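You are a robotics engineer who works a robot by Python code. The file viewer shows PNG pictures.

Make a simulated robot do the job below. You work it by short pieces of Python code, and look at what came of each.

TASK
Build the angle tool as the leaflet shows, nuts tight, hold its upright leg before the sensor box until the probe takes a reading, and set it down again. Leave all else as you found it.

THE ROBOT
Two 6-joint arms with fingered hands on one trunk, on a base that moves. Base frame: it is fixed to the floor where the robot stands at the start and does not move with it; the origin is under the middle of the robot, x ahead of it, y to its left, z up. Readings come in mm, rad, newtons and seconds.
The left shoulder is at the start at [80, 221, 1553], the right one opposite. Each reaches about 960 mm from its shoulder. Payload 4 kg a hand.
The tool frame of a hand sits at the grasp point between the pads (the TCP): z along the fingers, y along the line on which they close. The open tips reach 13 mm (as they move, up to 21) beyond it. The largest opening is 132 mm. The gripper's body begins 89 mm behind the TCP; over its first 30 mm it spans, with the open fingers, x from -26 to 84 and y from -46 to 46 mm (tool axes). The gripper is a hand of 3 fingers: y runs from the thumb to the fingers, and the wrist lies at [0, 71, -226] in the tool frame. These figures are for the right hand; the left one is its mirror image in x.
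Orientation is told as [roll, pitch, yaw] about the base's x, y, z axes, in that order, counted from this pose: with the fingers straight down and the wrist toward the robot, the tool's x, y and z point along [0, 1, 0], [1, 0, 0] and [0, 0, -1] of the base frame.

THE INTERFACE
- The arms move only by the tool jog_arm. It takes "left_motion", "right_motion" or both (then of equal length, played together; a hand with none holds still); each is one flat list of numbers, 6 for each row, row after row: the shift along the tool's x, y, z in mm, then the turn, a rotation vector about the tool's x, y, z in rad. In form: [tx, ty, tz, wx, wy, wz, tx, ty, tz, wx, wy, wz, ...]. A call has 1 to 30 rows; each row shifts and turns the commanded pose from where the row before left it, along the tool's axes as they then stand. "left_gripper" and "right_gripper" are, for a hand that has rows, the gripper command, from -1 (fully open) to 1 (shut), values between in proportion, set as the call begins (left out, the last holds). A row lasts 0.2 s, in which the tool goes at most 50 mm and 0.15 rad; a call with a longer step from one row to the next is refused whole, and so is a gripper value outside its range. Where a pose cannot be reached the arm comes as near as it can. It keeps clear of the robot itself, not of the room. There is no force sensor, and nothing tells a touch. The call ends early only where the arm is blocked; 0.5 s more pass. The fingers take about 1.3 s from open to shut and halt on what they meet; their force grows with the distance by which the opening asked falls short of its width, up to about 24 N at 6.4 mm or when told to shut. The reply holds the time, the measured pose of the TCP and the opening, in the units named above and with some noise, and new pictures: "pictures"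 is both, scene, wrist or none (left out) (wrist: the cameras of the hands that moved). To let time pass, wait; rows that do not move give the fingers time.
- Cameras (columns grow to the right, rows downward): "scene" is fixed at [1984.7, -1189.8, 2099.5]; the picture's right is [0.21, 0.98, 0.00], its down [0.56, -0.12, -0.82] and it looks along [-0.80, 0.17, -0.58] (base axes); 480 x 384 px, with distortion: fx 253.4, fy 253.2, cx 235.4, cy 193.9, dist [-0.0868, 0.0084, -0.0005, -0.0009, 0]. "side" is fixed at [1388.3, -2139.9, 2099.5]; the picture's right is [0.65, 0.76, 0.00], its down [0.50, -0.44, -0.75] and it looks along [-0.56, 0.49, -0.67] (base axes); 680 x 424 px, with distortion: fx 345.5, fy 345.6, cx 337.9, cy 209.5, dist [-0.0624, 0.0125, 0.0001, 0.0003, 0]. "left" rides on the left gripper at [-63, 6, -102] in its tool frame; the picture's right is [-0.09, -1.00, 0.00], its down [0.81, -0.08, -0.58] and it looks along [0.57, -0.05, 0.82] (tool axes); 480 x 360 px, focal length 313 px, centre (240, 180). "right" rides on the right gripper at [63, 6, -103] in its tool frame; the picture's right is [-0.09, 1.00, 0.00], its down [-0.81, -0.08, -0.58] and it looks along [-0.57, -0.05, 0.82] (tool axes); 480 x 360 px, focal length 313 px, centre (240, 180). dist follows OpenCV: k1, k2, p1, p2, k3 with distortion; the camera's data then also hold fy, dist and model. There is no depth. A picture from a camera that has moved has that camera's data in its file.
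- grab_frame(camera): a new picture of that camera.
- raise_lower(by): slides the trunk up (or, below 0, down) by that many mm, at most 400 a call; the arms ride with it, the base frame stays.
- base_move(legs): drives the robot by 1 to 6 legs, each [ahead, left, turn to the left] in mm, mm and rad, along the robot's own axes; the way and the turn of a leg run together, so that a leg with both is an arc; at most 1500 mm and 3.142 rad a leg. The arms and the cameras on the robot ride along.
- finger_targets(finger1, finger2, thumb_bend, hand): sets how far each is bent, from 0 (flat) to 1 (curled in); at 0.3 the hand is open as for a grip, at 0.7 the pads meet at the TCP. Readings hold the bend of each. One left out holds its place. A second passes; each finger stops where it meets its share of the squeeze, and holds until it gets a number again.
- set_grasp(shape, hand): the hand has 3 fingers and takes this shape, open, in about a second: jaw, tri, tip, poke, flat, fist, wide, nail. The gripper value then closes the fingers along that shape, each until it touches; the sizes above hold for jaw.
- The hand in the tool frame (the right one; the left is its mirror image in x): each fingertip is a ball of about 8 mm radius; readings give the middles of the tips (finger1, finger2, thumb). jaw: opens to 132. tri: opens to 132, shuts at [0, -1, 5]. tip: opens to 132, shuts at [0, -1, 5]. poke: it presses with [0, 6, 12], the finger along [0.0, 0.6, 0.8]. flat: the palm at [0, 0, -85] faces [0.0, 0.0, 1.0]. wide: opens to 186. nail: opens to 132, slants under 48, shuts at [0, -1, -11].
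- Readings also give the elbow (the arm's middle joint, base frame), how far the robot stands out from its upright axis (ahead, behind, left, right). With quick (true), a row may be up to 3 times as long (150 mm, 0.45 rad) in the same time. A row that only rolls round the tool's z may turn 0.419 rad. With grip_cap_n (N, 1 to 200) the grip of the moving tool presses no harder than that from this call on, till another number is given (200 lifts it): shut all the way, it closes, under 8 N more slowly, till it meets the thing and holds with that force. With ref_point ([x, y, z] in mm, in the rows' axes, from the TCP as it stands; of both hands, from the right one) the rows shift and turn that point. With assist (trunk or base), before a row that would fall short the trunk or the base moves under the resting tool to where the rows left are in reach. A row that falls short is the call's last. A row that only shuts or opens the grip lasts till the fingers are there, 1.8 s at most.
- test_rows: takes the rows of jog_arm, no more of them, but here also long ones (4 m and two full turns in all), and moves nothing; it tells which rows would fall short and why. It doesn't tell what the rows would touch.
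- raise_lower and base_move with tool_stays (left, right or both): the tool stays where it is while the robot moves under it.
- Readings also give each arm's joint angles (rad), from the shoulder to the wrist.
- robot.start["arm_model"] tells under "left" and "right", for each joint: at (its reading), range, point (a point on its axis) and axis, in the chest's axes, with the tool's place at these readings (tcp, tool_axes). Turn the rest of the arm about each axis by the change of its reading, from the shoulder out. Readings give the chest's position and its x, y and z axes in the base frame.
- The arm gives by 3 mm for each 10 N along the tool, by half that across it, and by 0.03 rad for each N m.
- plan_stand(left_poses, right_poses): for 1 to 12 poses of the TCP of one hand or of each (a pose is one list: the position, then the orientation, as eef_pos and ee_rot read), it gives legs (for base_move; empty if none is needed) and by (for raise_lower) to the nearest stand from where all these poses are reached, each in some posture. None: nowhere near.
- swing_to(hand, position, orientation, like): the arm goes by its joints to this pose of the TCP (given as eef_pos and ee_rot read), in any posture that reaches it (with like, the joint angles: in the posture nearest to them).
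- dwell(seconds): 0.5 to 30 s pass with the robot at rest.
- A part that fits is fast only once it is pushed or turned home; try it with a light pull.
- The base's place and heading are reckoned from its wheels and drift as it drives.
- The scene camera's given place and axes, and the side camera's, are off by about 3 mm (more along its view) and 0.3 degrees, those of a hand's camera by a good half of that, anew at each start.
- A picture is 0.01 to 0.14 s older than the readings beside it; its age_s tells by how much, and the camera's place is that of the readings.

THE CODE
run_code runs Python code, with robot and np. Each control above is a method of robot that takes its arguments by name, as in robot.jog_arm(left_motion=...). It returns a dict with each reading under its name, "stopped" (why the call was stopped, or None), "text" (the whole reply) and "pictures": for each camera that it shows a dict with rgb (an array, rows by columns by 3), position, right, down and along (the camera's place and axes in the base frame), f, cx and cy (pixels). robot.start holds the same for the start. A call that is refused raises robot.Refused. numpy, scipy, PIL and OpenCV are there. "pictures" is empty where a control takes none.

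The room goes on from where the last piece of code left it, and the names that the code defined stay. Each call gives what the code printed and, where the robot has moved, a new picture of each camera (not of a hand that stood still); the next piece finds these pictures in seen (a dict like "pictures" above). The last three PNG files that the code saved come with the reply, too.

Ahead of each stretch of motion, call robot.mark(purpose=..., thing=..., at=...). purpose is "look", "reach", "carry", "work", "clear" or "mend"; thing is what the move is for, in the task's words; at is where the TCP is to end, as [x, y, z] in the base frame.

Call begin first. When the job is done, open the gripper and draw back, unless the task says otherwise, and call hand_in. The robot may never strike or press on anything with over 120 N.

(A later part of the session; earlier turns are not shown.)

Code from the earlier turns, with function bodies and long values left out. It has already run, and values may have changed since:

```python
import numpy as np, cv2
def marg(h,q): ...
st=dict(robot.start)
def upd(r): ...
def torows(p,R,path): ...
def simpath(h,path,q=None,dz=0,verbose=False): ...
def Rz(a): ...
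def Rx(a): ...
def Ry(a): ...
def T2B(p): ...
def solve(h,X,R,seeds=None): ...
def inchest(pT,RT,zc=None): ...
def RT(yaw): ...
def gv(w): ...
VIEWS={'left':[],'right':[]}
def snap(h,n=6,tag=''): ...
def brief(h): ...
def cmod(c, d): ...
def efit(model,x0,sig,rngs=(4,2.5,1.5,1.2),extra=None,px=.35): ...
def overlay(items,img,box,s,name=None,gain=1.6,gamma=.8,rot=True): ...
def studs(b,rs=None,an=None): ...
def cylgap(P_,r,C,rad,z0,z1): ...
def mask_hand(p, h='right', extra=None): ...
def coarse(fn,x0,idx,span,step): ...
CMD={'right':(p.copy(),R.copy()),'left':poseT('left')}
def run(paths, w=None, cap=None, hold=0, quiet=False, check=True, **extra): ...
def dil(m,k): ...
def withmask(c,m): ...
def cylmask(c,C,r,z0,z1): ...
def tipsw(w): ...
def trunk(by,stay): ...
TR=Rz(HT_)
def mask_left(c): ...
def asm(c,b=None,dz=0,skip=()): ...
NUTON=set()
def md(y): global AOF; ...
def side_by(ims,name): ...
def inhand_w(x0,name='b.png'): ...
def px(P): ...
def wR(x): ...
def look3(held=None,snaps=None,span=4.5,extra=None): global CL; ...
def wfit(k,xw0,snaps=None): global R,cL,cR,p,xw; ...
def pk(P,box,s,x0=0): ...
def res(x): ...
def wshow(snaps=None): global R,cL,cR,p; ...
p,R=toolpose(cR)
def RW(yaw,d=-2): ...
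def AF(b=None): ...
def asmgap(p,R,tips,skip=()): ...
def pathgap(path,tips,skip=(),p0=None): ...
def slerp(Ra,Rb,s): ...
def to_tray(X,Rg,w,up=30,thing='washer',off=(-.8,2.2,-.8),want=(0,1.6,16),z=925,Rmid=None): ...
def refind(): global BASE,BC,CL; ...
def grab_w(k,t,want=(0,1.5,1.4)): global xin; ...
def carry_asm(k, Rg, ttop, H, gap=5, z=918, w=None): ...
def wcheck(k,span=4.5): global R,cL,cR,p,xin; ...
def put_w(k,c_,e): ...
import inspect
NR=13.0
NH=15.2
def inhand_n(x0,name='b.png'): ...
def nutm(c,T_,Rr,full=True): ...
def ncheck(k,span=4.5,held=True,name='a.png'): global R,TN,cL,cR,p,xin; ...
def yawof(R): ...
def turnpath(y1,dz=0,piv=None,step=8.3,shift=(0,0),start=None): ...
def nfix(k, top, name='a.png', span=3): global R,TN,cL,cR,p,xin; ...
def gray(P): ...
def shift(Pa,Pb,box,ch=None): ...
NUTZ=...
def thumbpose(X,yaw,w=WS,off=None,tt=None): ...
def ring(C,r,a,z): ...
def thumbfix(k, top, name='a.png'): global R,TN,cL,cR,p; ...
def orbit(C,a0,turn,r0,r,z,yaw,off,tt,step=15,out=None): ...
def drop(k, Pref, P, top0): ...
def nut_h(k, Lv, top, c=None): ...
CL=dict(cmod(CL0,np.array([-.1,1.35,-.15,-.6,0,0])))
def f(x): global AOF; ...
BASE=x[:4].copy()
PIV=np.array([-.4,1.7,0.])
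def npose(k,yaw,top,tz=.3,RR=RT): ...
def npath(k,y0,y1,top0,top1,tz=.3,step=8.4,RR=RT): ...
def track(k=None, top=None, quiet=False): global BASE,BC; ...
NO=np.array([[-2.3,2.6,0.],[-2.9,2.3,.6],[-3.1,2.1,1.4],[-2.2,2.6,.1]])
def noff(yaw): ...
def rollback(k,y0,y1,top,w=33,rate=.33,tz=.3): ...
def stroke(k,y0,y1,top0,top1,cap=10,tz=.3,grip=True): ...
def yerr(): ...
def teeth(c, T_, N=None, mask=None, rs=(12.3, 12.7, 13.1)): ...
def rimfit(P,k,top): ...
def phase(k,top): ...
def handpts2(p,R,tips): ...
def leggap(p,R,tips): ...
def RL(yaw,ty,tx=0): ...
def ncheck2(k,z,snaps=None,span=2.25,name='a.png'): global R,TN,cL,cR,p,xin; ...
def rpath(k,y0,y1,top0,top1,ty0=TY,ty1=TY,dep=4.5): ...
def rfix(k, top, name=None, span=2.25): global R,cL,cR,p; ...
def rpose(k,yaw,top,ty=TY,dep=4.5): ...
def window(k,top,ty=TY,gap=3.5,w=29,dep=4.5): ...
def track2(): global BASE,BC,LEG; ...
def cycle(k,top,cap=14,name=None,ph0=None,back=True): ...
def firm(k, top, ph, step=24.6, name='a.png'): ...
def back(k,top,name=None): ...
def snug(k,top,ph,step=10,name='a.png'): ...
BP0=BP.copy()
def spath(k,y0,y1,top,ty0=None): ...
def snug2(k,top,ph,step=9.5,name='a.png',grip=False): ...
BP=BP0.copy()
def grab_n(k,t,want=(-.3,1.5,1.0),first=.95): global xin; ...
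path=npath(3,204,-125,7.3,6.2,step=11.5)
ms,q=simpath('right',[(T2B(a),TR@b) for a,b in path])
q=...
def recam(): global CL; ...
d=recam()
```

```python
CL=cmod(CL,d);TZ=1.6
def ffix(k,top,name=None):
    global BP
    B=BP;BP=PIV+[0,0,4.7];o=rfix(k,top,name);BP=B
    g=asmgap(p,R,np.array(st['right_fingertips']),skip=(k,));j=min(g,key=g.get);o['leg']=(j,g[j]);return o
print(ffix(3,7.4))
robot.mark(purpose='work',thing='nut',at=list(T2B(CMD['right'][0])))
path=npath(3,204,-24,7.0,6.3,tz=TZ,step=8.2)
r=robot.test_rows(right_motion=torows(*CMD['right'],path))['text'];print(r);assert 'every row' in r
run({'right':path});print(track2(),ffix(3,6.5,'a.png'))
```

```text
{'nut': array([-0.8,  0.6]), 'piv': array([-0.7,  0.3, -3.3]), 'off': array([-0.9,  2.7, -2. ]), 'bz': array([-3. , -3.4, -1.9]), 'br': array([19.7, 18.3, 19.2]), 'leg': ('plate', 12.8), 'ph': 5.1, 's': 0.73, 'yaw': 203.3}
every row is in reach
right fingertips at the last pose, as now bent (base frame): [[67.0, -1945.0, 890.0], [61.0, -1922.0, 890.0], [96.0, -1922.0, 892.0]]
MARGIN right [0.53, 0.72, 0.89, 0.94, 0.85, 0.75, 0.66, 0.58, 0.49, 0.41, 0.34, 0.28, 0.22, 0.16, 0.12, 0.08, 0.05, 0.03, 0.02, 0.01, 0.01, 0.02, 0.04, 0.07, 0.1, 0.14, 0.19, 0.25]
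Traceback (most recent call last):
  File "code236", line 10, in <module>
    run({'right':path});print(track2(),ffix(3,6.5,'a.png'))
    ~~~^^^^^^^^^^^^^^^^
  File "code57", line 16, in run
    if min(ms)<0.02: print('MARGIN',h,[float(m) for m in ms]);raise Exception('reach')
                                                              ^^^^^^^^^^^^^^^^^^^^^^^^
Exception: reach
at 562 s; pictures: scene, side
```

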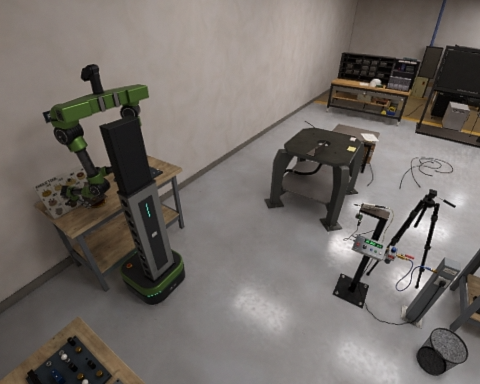

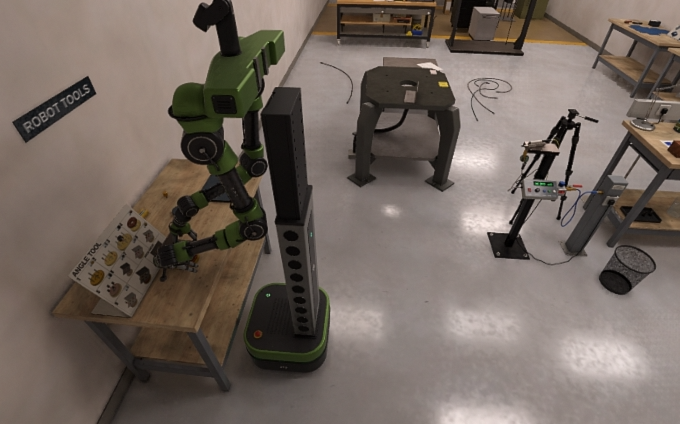

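```python
NO[2,2]=.9
path=npath(3,204,-24,7.0,6.3,tz=TZ,step=8.2)
run({'right':path},check=False);print(track2(),ffix(3,6.5,'a.png'))
```

```text
right T [141.65 215.16 895.8 ] rpy [ -0.57   0.   -24.73] w 19.1 q [-0.55  0.25  1.11  0.57 -1.77  0.98] tips [[12.3, 16.8, 5.2], [-11.8, 15.1, 5.2], [0.5, -17.8, 3.8]] zc 1584.7 t 567.8
[-0.6  0.3  0.   0. ] {'nut': array([-0.8, -0.4]), 'piv': array([ 0.9, -0.2, -2.5]), 'off': array([-2.2,  3.6, -1.7]), 'bz': array([-3.1, -2.9, -1.7]), 'br': array([20.5, 18.2, 18.6]), 'leg': ('s0', 7.1), 'ph': 4.5, 's': 0.64, 'yaw': 335.1}
at 568 s; pictures: scene, right, side, a.png
```

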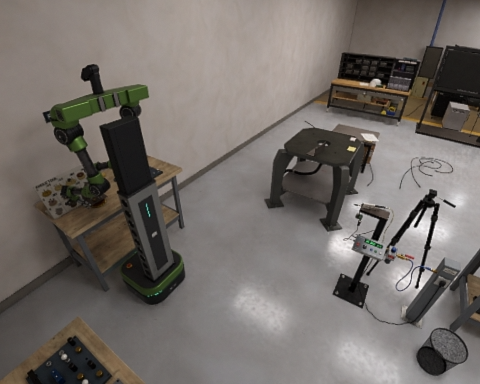

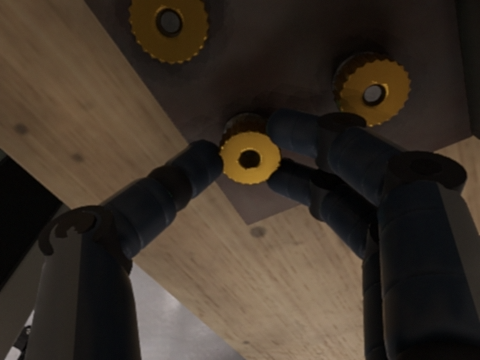

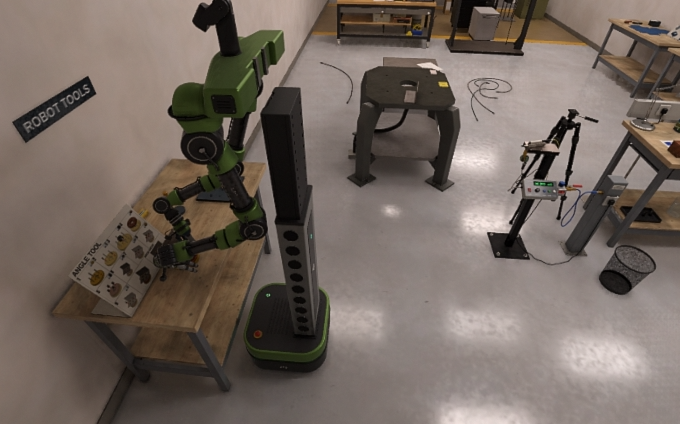

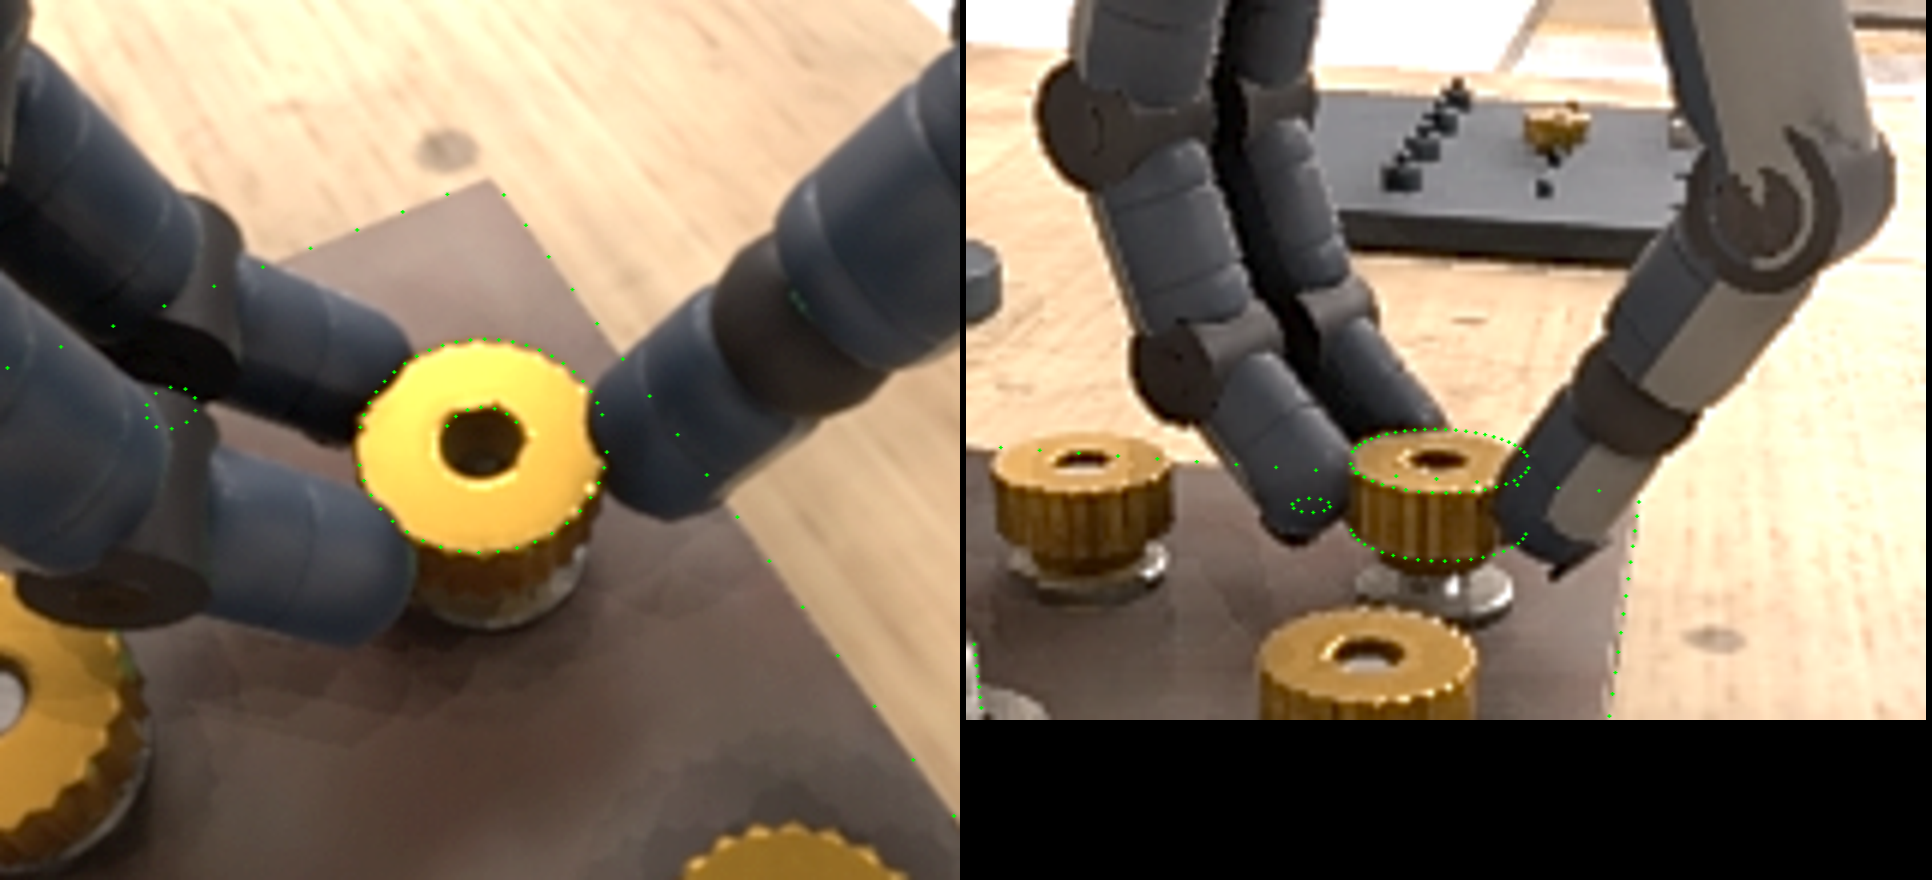

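```python
NADJ=np.array([.2,.6,-2.1])
stroke(3,-24,-118,6.5,6.2,tz=TZ,grip=False);print(track2(),ffix(3,6.2))
TOP=6.2
def roll2(k,y0,y1,top,w=28):
    global NADJ
    A=NADJ.copy();NADJ=A+[-.6,0,0];rollback(k,y0,y1,top,w=w,rate=.3,tz=TZ);NADJ=A
    d=track2();o=ffix(k,top,'a.png');print('back',d,o);return o
o=roll2(3,-118,208,TOP)
```

```text
right T [144.52 217.26 895.4 ] rpy [   0.06   -0.23 -118.47] w 19.2 q [-0.61 -0.03  1.46  0.4  -0.82  2.5 ] tips [[12.3, 16.8, 5.2], [-11.8, 15.1, 5.2], [-0.3, -18.0, 3.1]] zc 1584.0 t 570.8
[-0.   0.4  0.   0. ] {'nut': array([-0.4, -0.2]), 'piv': array([-1. ,  0.2, -4.2]), 'off': array([-0.8,  3.1, -0.9]), 'bz': array([-4.7, -4.4, -2.9]), 'br': array([19.4, 18.5, 19.4]), 'leg': ('plate', 10.3), 'ph': 0.5, 's': 0.74, 'yaw': 241.4}
right T [145.93 217.28 892.9 ] rpy [   0.57   -0.11 -152.74] w 28.5 q [-0.72 -0.04  1.46 -0.24 -0.75 -2.78] tips [[12.2, 21.7, 5.5], [-11.4, 21.7, 5.1], [0.5, -22.9, 4.0]] zc 1584.8 t 576.4
back [-0.3 -0.2  0.  -0. ] {'nut': array([-0.7,  0.8]), 'piv': array([-0.1, -0.5, -5.7]), 'off': array([-1.6,  2.9,  0.6]), 'bz': array([-6. , -6.1, -5.3]), 'br': array([24.2, 23. , 24.3]), 'leg': ('plate', 8.9), 'ph': 0.8, 's': 0.71, 'yaw': 207.4}
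at 576 s; pictures: scene, right, side, a.png
```

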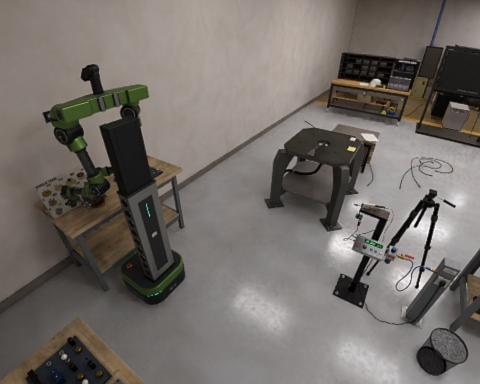

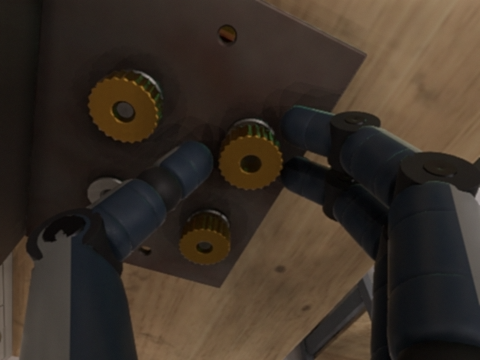

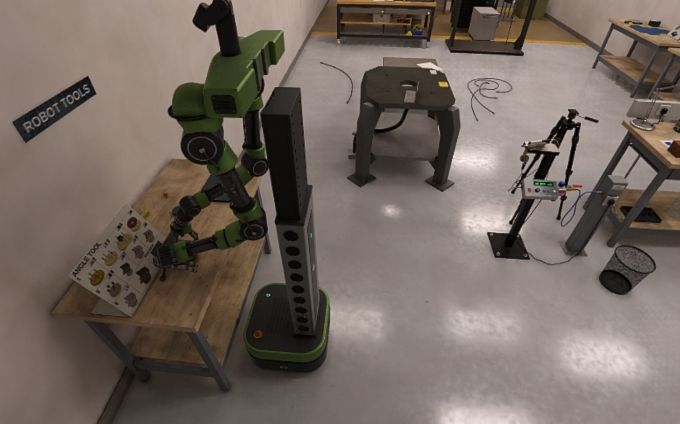

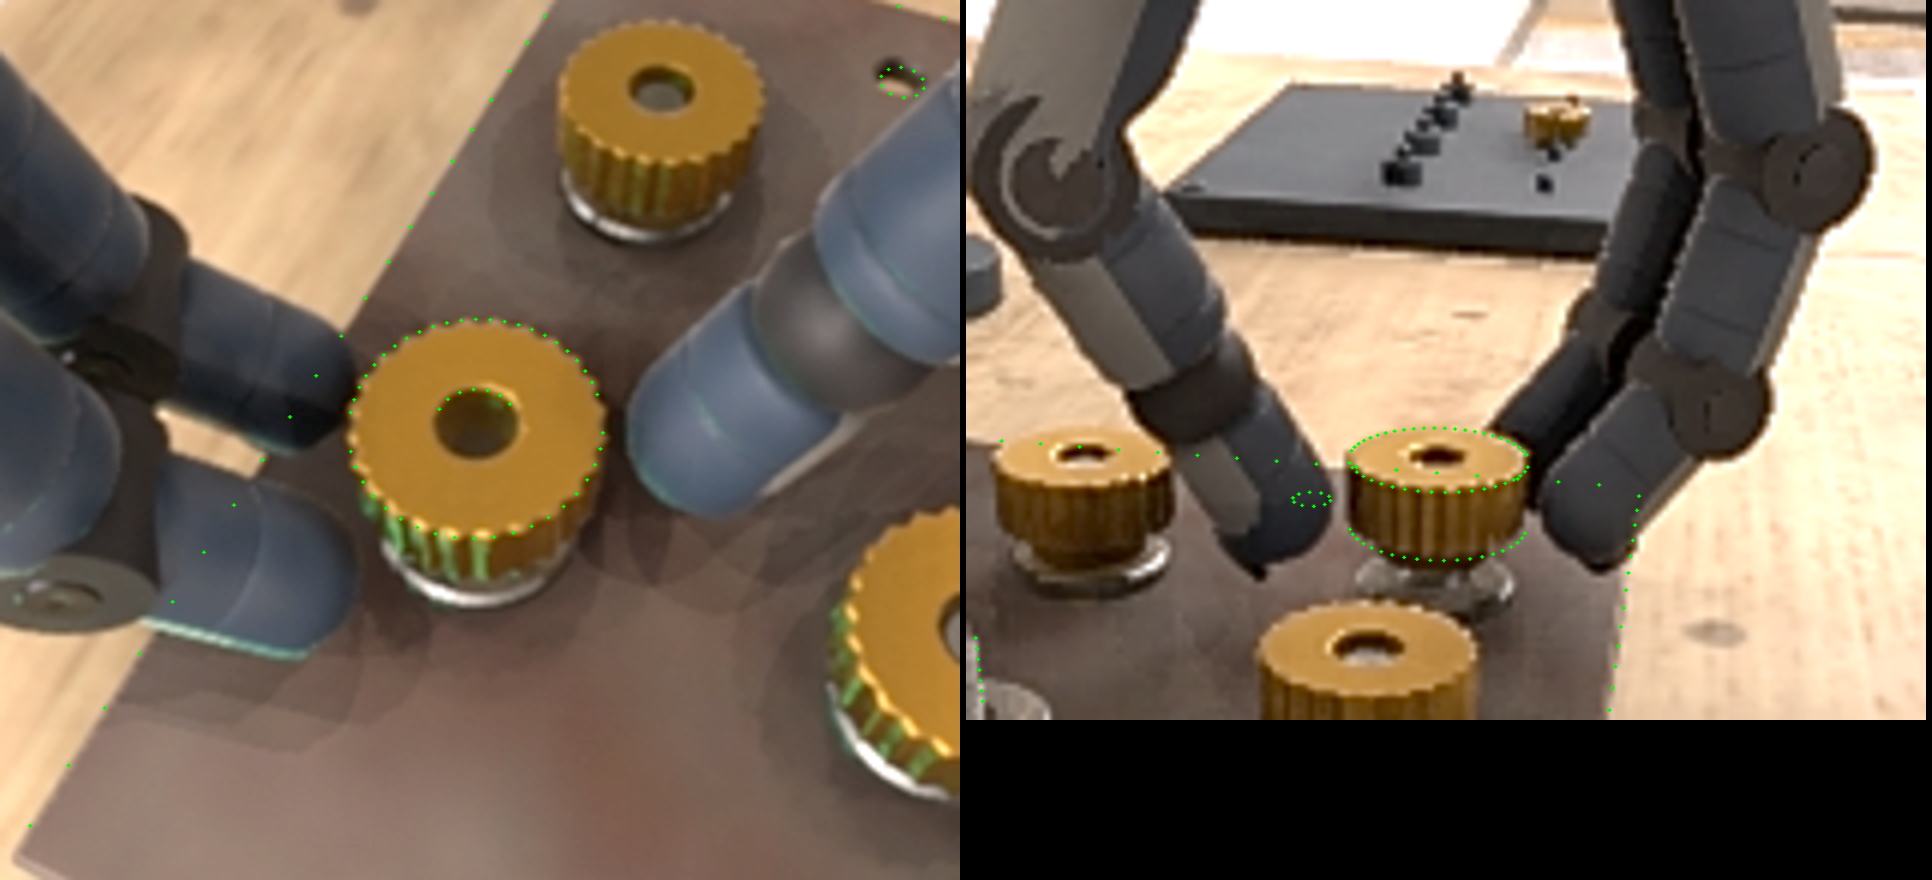

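```python
NADJ=np.array([.3,.7,-.9])
for i in range(2):
    stroke(3,208,-118,TOP,TOP-1.11,cap=12,tz=TZ);TOP-=1.11;d=track2();print('end',d,ffix(3,TOP));assert np.abs(d).max()<2.5
    o=roll2(3,-118,208,TOP)
print(nut_h(3,VIEWS['left'][-1],TOP),TOP)
```

```text
right T [144.59 217.47 893.3 ] rpy [  -0.23   -0.34 -118.59] w 17.4 q [-0.61 -0.03  1.45  0.41 -0.82  2.49] tips [[11.2, 14.5, 5.0], [-11.8, 16.1, 5.1], [-0.3, -17.0, 4.6]] zc 1584.3 t 583.4
end [-0.1  0.3  0.  -0.2] {'nut': array([-1.2, -0.2]), 'piv': array([-0.4, -0.1, -5. ]), 'off': array([-0.3,  3.5,  1. ]), 'bz': array([-5.2, -5.2, -5.1]), 'br': array([17.3, 18.8, 18.4]), 'leg': ('plate', 8.6), 'ph': 7.9, 's': 0.74, 'yaw': 241.1}
right T [146.79 216.58 893.3 ] rpy [   0.63   -0.23 -152.62] w 28.7 q [-0.72 -0.04  1.46 -0.24 -0.76 -2.78] tips [[12.0, 22.0, 5.5], [-11.6, 22.4, 5.0], [-0.2, -23.2, 4.8]] zc 1584.4 t 589.0
back [-0.3 -0.2  0.  -0.1] {'nut': array([-0.6,  0.5]), 'piv': array([ 0.3,  0.1, -3.6]), 'off': array([-2. ,  2.6, -0.3]), 'bz': array([-3.9, -3.8, -4.1]), 'br': array([23.6, 23.2, 25.2]), 'leg': ('plate', 9.8), 'ph': 8.1, 's': 0.72, 'yaw': 207.4}
right T [145.15 217.76 892.5 ] rpy [   0.06   -0.29 -118.76] w 17.7 q [-0.61 -0.03  1.45  0.39 -0.81  2.5 ] tips [[12.5, 16.1, 5.2], [-12.0, 16.3, 5.1], [-0.1, -16.5, 3.5]] zc 1585.2 t 596.4
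end [-0.2  0.1  0.  -0. ] {'nut': array([-0.3, -1. ]), 'piv': array([ 0.4,  0.2, -3.6]), 'off': array([-2.2,  4.1, -0.4]), 'bz': array([-4.2, -3.7, -2.6]), 'br': array([19.2, 18.2, 18.6]), 'leg': ('plate', 8.6), 'ph': 1.1, 's': 0.77, 'yaw': 240.9}
right T [144.03 216.75 892.2 ] rpy [   0.46    0.   -152.56] w 27.9 q [-0.73 -0.05  1.46 -0.24 -0.75 -2.77] tips [[12.0, 22.1, 6.1], [-11.9, 21.9, 4.3], [-0.8, -23.4, 3.7]] zc 1583.9 t 602.1
back [-0.1 -0.2  0.  -0. ] {'nut': array([-0.7,  0.8]), 'piv': array([-1.1, -0.5, -3.5]), 'off': array([-0.7,  3. , -0.4]), 'bz': array([-4.5, -3.2, -2.7]), 'br': array([24.9, 24.3, 23.9]), 'leg': ('plate', 8.3), 'ph': 1.1, 's': 0.71, 'yaw': 207.4}
(array([-0.81,  4.07]), (0.23, 60)) 3.9799999999999995
at 602 s; pictures: scene, side, a.png
```

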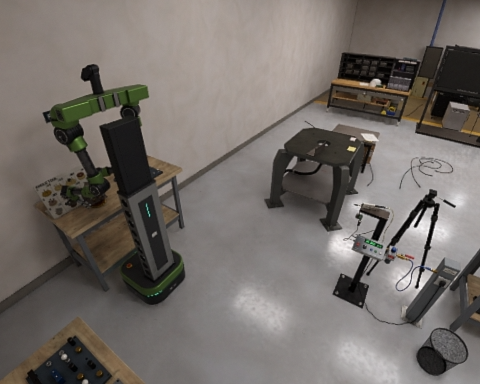

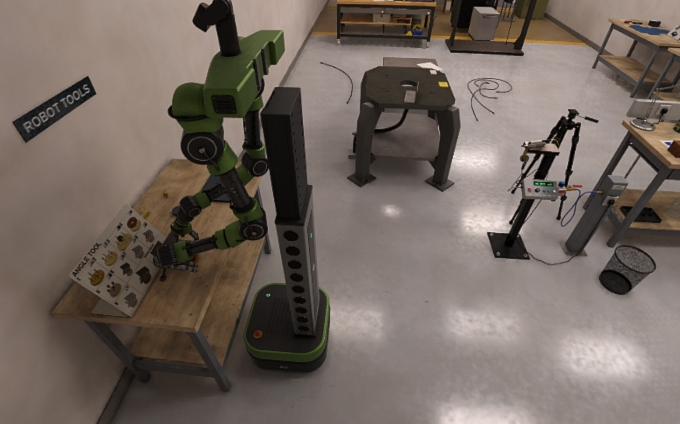

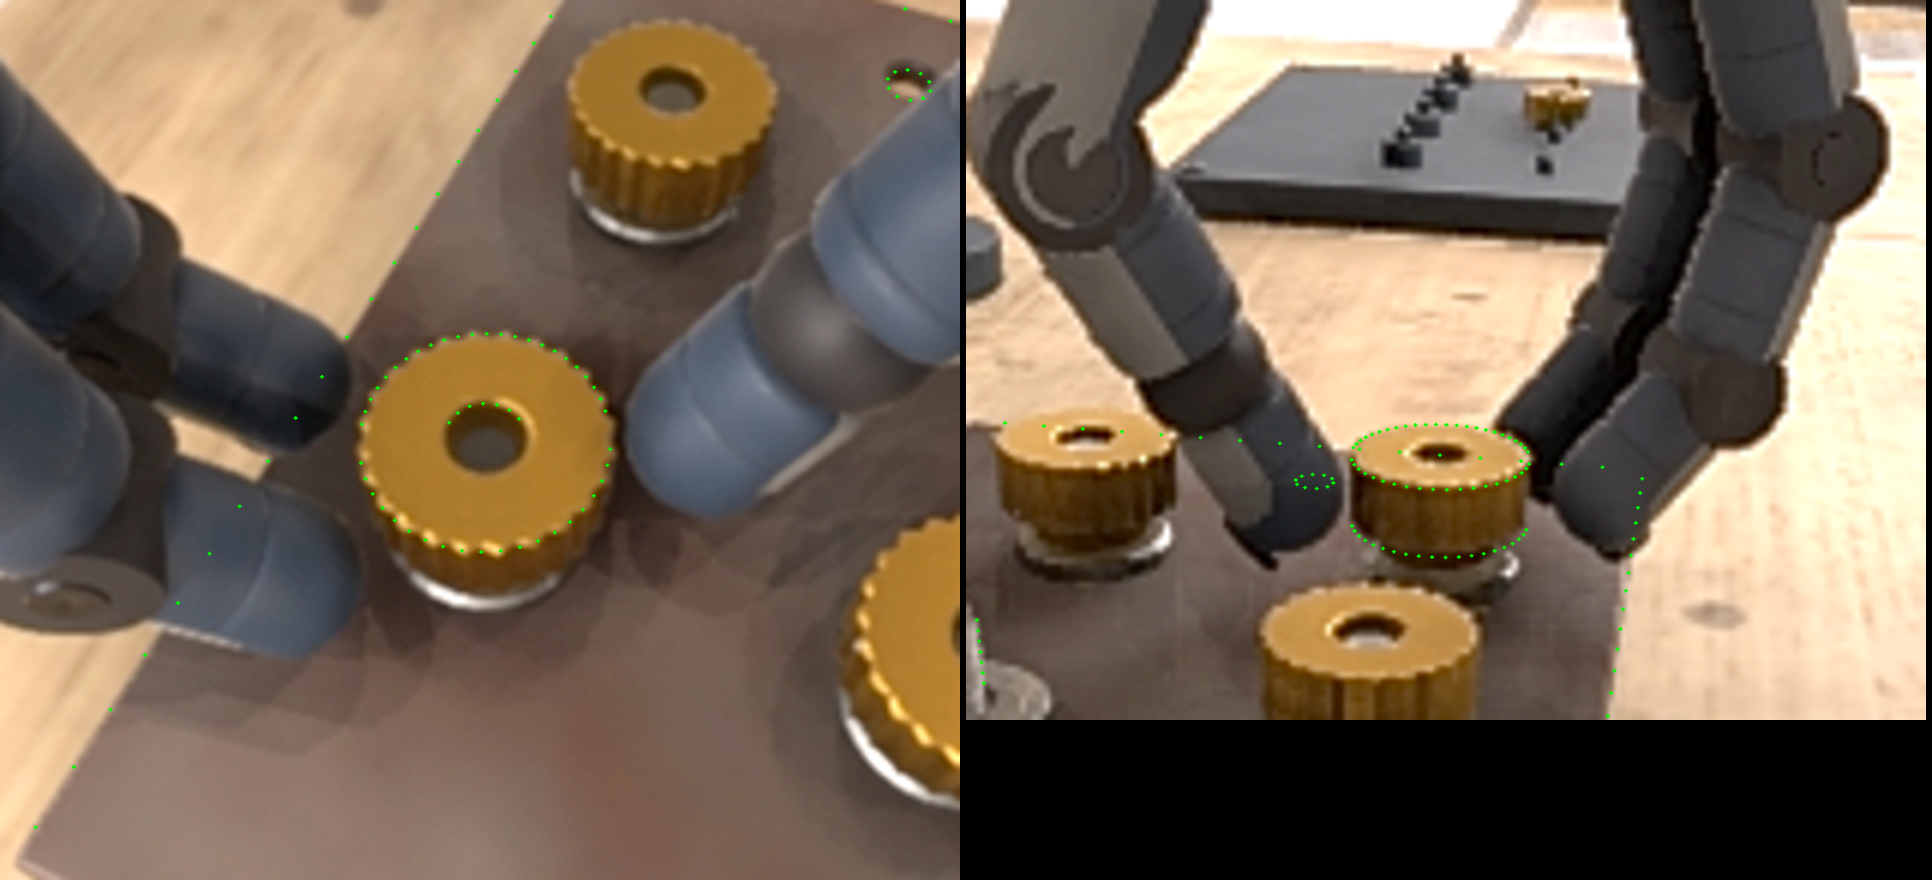

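```python
stroke(3,208,-118,TOP,TOP-1.11,cap=12,tz=TZ);TOP-=1.11;d=track2();print('end',d,ffix(3,TOP));assert np.abs(d).max()<2.5
PIV0=PIV.copy()
def rollback2(k,y0,y1,top,dx,tz,w=28,rate=.3):
    # roll back about the nut; the last rows shift the hand so that the nut lies dx toward finger 1
    global PIV
    p0,R0_=CMD['right'];piv=PIV0+[0,0,4];PIV=PIV0+[dx,0,0];pg,Rg=npose(k,y1,top,tz);pg=pg+[-.3,0,0];tot=np.radians(y1-y0)
    n=int(np.ceil((tot-.42)/rate));mid=(tot-.42)/n;d=((pg+Rg@piv)-(p0+R0_@piv))/2
    rows=[0.]*6+[0,0,0,0,0,-.14]+[0,0,0,0,0,-mid]*n+list((Rz(-.28)@Rg).T@d)+[0,0,-.14]+list((Rz(-.14)@Rg).T@d)+[0,0,-.14]
    r=upd(robot.jog_arm(right_motion=[float(v) for v in rows],right_gripper=gv(w),grip_cap_n=200,ref_point=[float(v) for v in piv],pictures='none'))
    CMD['right']=(pg,Rg)
    if r.get('stopped') or 'short' in r['text']: print(r['text']);raise Exception('stopped')
    d=track2();o=ffix(k,top,'a.png');print('back',d,o);return o
o=rollback2(3,-118,208,TOP,3.0,.3,w=29)
```

```text
right T [144.45 217.18 891.5 ] rpy [   0.06   -0.52 -118.53] w 19.1 q [-0.61 -0.03  1.45  0.4  -0.82  2.49] tips [[12.6, 15.4, 5.6], [-11.9, 15.2, 5.1], [0.1, -17.5, 3.3]] zc 1583.9 t 609.4
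end [ 0.1  0.1  0.  -0. ] {'nut': array([-0.6, -0.2]), 'piv': array([-0.9, -0.3, -4.4]), 'off': array([-0.7,  3.7,  0.4]), 'bz': array([-5.2, -4.5, -3.3]), 'br': array([19. , 18.7, 18.5]), 'leg': ('plate', 6.5), 'ph': 9.6, 's': 0.71, 'yaw': 241.5}
back [-0.1 -0.1  0.  -0.1] {'nut': array([-0.6,  0.7]), 'piv': array([-0.7, -0.3, -5.1]), 'off': array([-0.9,  2.8, -0. ]), 'bz': array([-4.9, -5.7, -4.7]), 'br': array([23.1, 25.3, 24.9]), 'leg': ('plate', 6.0), 'ph': 9.8, 's': 0.71, 'yaw': 207.6}
at 615 s; pictures: scene, side, a.png
```

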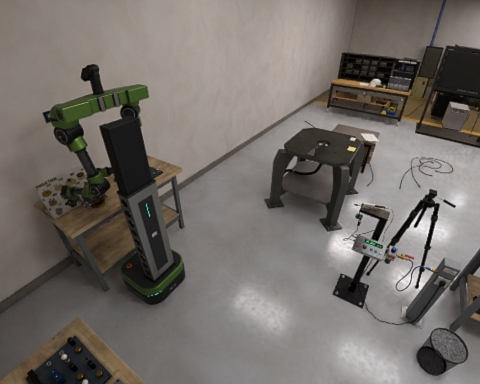

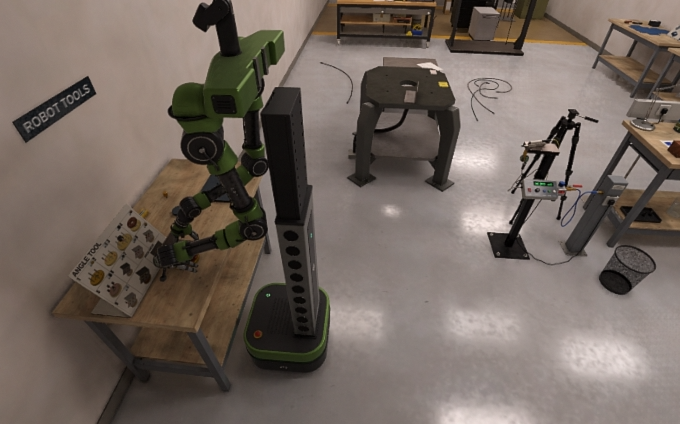

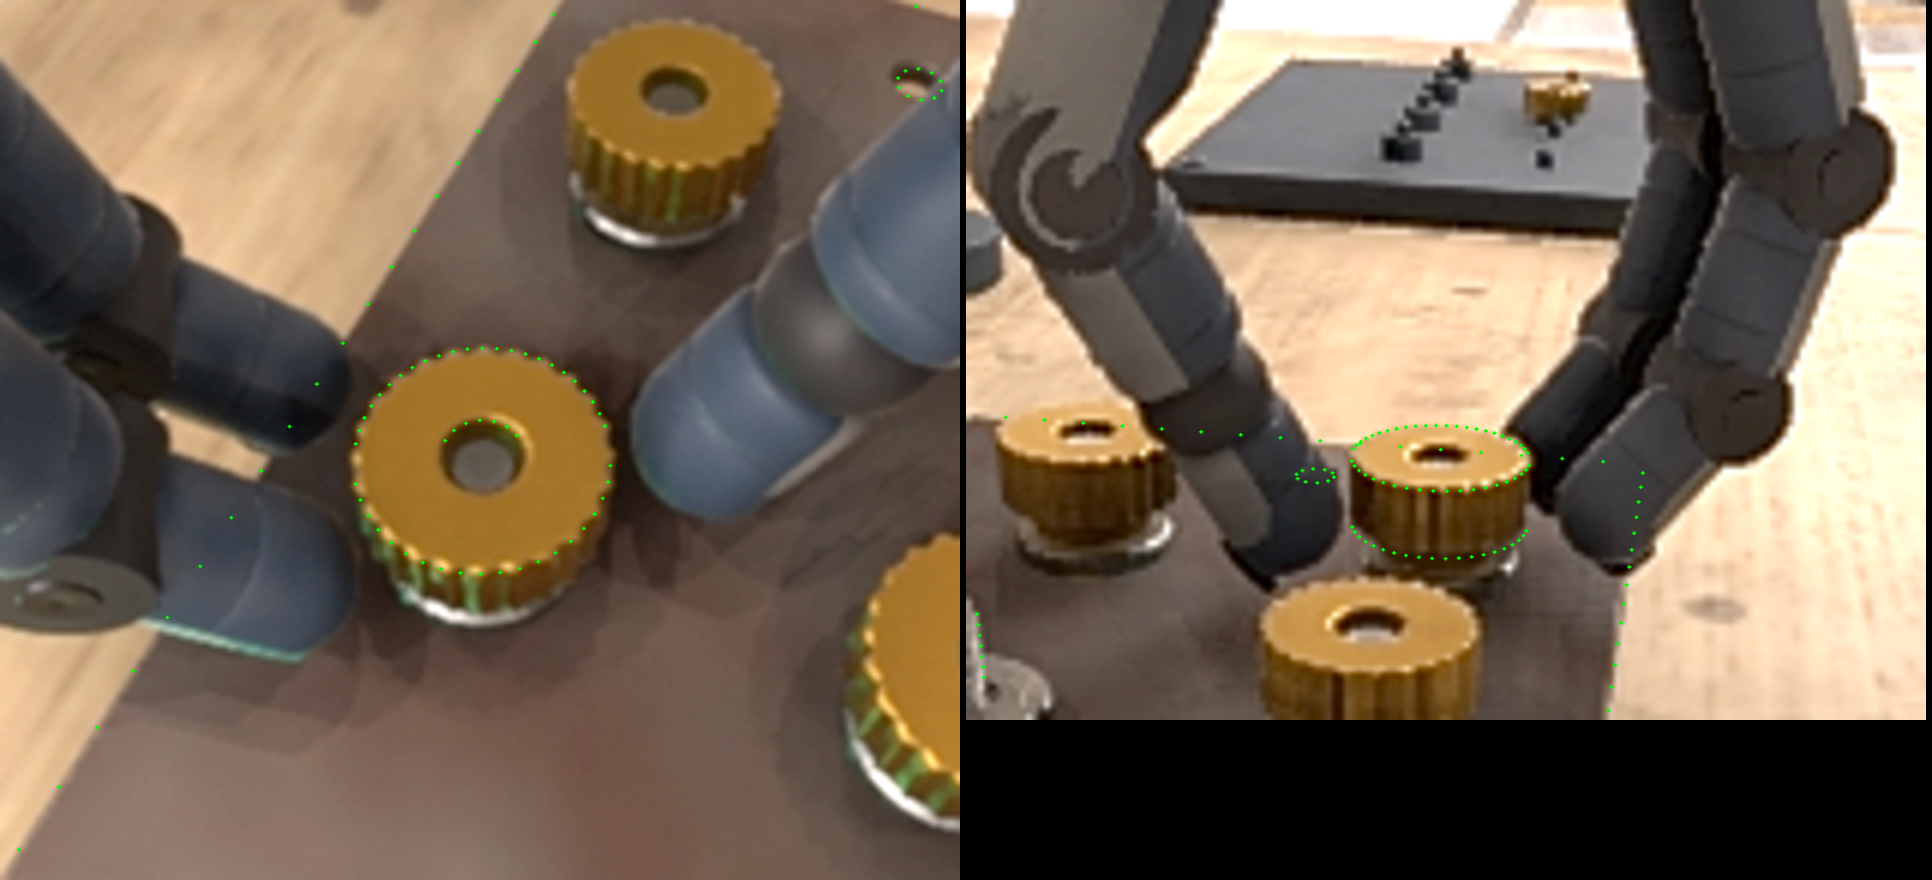

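```python
def fsnug(k,top,ph,step,grip=False,tz=.3,name='a.png'):
    y=yawof(CMD['right'][1]);y=y-360 if y>230 else y;y1=y-step;path=npath(k,y,y1,top,top,tz)
    if grip: run({'right':[CMD['right']]+path},w=0,cap=200,quiet=True,check=False)
    else: run({'right':path},quiet=True,check=False)
    d=track2();o=ffix(k,top,name);tp=np.array(st['right_fingertips']);wu=tp[1,1]-tp[0,1];turn=step+1-((step+1-(ph-o['ph']))%15)
    print('yaw',round(y1),'d',d[[0,1,3]],'piv',o['piv'],'bz',o['bz'],o['leg'],'ph',o['ph'],o['s'],'nut turned',round(turn,1),'wind',round(wu,1),'yerr',yerr());return o,turn,d
TOT=1285
o,turn,d=fsnug(3,2.75,o['ph'],41,grip=True);TOT+=turn;low=0
for i in range(9):
    o,turn,d=fsnug(3,2.55,o['ph'],12.5);TOT+=turn;print('   total',round(TOT))
    low=low+1 if turn<2 else 0
    if low>=2 or d[3]<-1.5 or np.abs(d[:2]).max()>2: break
```

```text
yaw 167 d [-0.3 -0.7 -0. ] piv [ 0.   0.5 -5.9] bz [-6.6 -5.1 -4. ] ('plate', 4.9) ph 7.2 0.71 nut turned 32.6 wind -4.7 yerr -0.82
yaw 154 d [-0.1 -0.5 -0.1] piv [ 0.4  1.2 -7.1] bz [-7.5 -6.  -5.1] ('plate', 3.9) ph 9.8 0.7 nut turned 12.4 wind -4.2 yerr -0.75
   total 1330
yaw 142 d [-0.  -0.5 -0. ] piv [ 0.3  0.8 -6.2] bz [-6.7 -5.3 -4.1] ('plate', 4.7) ph 13.3 0.68 nut turned 11.5 wind -4.2 yerr -0.57
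   total 1342
yaw 130 d [ 0.  -0.4 -0. ] piv [ 0.5  0.8 -6.5] bz [-7.1 -5.5 -4.4] ('plate', 4.3) ph 1.4 0.64 nut turned 11.9 wind -4.2 yerr -0.79
   total 1353
yaw 117 d [-0.2 -0.4  0. ] piv [ 1.3  0.8 -7.5] bz [-8.  -6.4 -5.4] ('plate', 3.4) ph 4.5 0.64 nut turned 11.9 wind -5.2 yerr -0.78
   total 1365
yaw 104 d [-0.1 -0.2 -0.2] piv [ 1.4  0.5 -7.1] bz [-7.5 -5.9 -5. ] ('plate', 3.8) ph 8.2 0.63 nut turned 11.3 wind -5.2 yerr -0.6
   total 1377
yaw 92 d [-0.1 -0.2 -0.1] piv [ 0.7  0.1 -6.1] bz [-6.3 -4.9 -4.1] ('plate', 5.0) ph 12.0 0.61 nut turned 11.2 wind -5.2 yerr -0.3
   total 1388
yaw 80 d [-0.1 -0.4 -0.1] piv [ 1.  -0.1 -6.4] bz [-6.8 -5.3 -4.4] ('plate', 4.6) ph 0.7 0.63 nut turned 11.3 wind -5.2 yerr -0.52
   total 1399
yaw 67 d [ 0.1 -0.1 -0.1] piv [ 0.6 -0.3 -5.9] bz [-6.2 -4.8 -4. ] ('plate', 5.1) ph 3.4 0.68 nut turned 12.3 wind -5.2 yerr -0.45
   total 1411
yaw 55 d [ 0.   0.2 -0. ] piv [ 0.8 -0.7 -6.5] bz [-6.9 -5.4 -4.5] ('plate', 4.5) ph 7.0 0.72 nut turned 11.4 wind -5.2 yerr -0.22
   total 1423
at 625 s; pictures: scene, right, side, a.png
```

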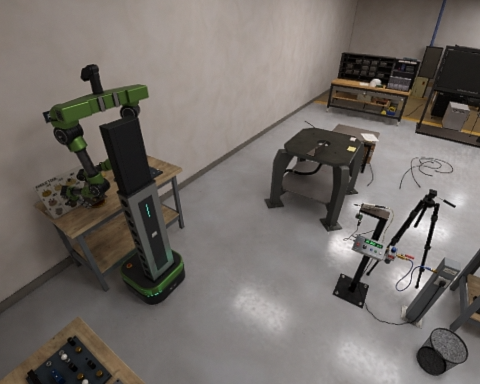

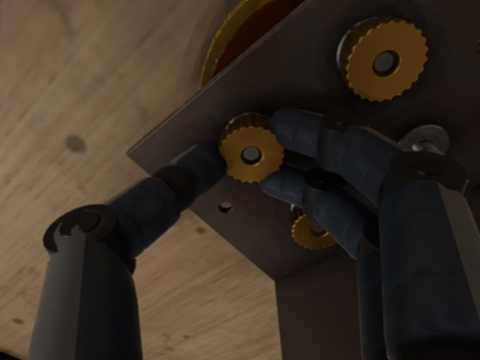

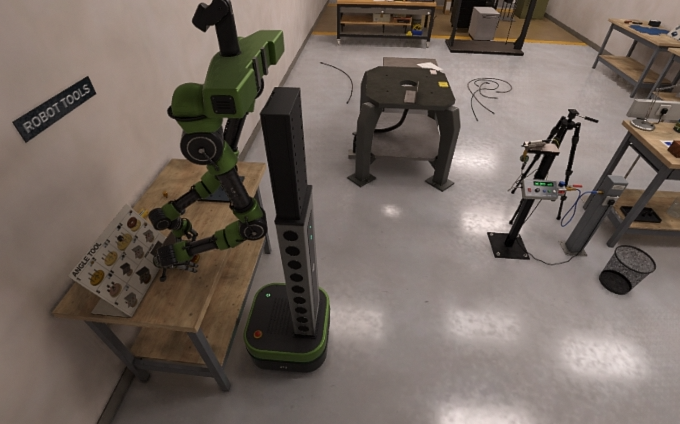

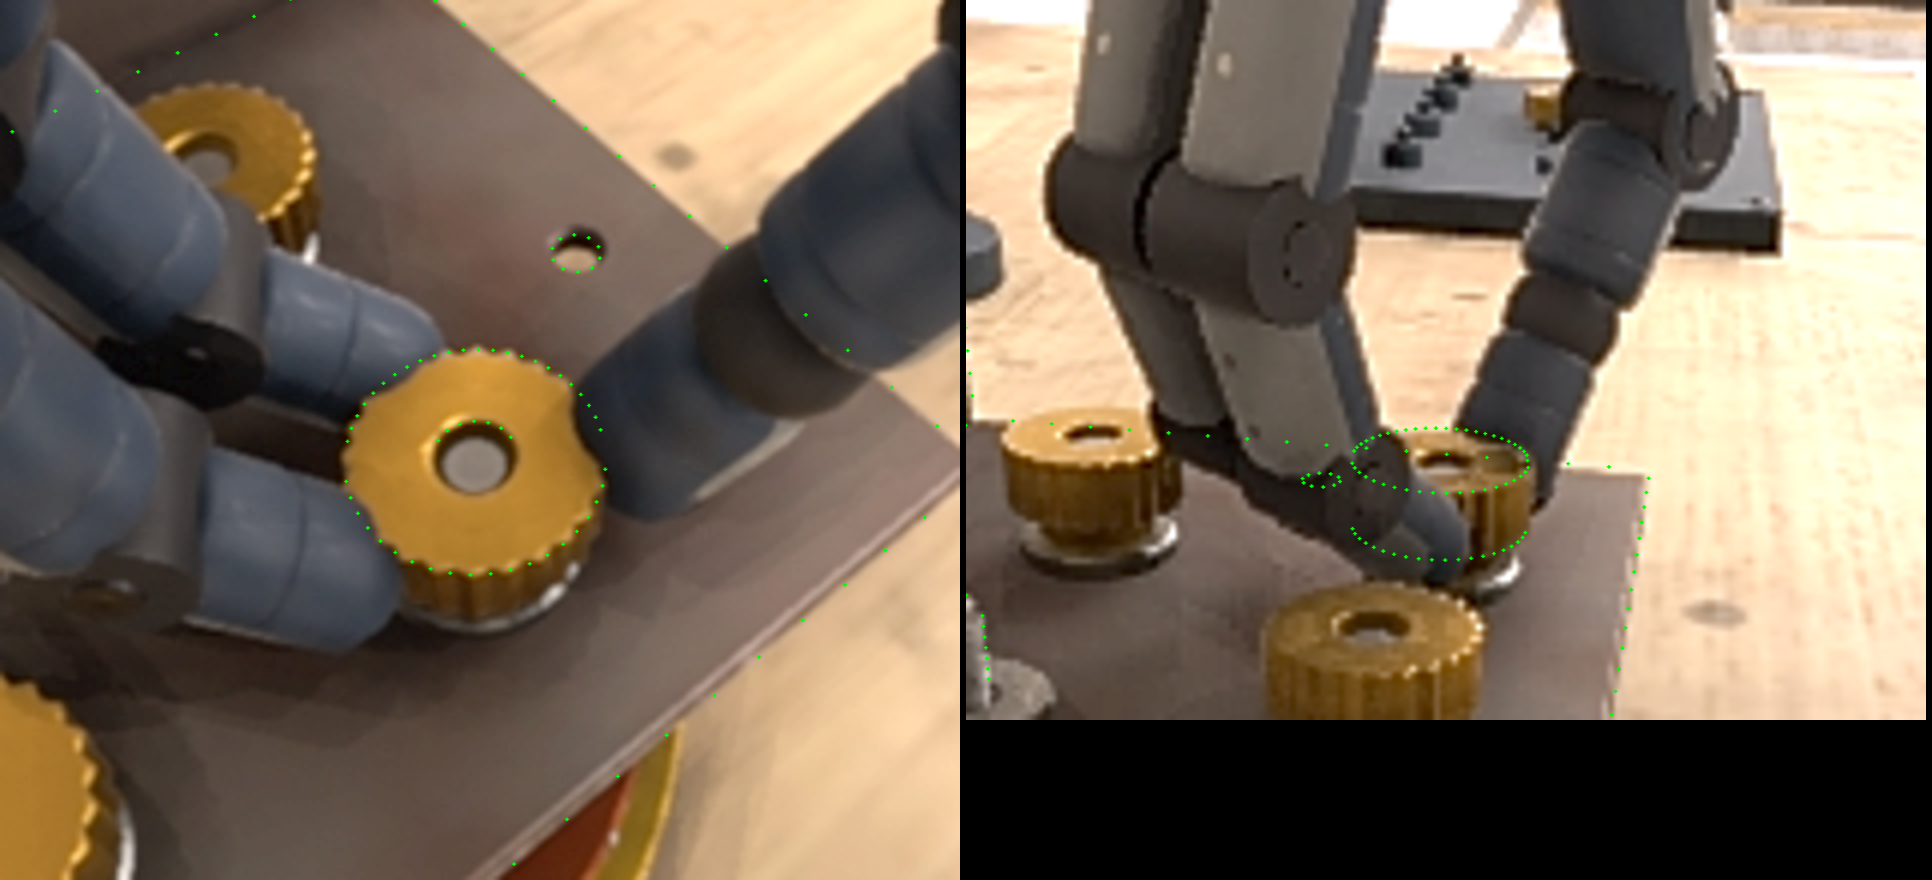

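```python
import inspect, time
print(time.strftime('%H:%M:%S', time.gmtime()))
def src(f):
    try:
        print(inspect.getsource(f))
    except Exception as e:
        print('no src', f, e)
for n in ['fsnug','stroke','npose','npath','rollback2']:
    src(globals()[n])
print(TOT, PIV, PIV0, BP, BP0, BASE, o)
brief()
```

```text
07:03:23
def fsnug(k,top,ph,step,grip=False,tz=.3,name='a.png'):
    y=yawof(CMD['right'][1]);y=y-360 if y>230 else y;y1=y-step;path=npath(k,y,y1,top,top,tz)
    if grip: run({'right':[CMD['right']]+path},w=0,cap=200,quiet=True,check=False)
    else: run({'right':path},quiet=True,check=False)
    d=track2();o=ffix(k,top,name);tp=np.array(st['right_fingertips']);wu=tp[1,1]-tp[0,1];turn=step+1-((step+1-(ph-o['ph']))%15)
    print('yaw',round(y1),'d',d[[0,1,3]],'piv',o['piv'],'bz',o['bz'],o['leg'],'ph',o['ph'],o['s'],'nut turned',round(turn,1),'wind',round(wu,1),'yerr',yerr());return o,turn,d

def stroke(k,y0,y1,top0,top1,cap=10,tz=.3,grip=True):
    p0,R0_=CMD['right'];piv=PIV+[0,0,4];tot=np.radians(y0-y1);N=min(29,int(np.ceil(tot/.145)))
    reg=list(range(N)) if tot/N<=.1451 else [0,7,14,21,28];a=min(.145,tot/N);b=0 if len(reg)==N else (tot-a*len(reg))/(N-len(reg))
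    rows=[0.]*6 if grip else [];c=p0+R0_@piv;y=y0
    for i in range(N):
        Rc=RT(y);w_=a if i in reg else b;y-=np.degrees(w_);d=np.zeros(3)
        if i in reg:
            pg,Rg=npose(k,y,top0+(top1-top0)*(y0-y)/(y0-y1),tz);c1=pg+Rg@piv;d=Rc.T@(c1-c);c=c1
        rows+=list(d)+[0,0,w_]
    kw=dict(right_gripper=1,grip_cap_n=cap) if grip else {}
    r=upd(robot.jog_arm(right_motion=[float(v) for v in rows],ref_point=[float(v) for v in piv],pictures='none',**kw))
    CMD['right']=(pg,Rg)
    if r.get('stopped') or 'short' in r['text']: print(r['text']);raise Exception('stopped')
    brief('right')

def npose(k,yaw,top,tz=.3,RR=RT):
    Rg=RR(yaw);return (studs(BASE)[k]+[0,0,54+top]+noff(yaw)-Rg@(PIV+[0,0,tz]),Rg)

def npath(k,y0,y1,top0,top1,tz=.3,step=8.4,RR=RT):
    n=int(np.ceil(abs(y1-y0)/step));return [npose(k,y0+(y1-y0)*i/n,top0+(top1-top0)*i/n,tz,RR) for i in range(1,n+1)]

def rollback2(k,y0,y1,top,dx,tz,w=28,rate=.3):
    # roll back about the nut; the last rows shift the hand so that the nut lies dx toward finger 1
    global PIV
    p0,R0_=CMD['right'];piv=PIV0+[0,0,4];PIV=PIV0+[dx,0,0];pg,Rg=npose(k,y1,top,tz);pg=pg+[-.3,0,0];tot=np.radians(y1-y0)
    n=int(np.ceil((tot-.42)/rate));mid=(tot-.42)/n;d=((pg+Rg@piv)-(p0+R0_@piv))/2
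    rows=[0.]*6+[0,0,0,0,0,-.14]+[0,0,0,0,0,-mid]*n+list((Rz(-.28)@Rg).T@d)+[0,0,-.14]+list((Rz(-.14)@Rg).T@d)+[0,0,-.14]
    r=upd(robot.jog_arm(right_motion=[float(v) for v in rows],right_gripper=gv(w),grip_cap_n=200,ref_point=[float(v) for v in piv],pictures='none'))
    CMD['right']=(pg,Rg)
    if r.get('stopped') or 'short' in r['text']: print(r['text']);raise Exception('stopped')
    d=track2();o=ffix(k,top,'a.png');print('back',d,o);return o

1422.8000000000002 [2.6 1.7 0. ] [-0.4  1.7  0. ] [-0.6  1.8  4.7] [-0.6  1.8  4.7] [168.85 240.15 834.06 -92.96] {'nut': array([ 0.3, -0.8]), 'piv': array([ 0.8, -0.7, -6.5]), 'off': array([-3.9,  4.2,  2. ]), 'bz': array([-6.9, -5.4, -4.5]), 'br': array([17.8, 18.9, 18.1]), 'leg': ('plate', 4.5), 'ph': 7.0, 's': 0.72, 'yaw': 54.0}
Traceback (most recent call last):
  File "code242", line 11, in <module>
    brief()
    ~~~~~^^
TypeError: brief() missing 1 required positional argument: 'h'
at 625 s; pictures: none, as the robot has not moved
```

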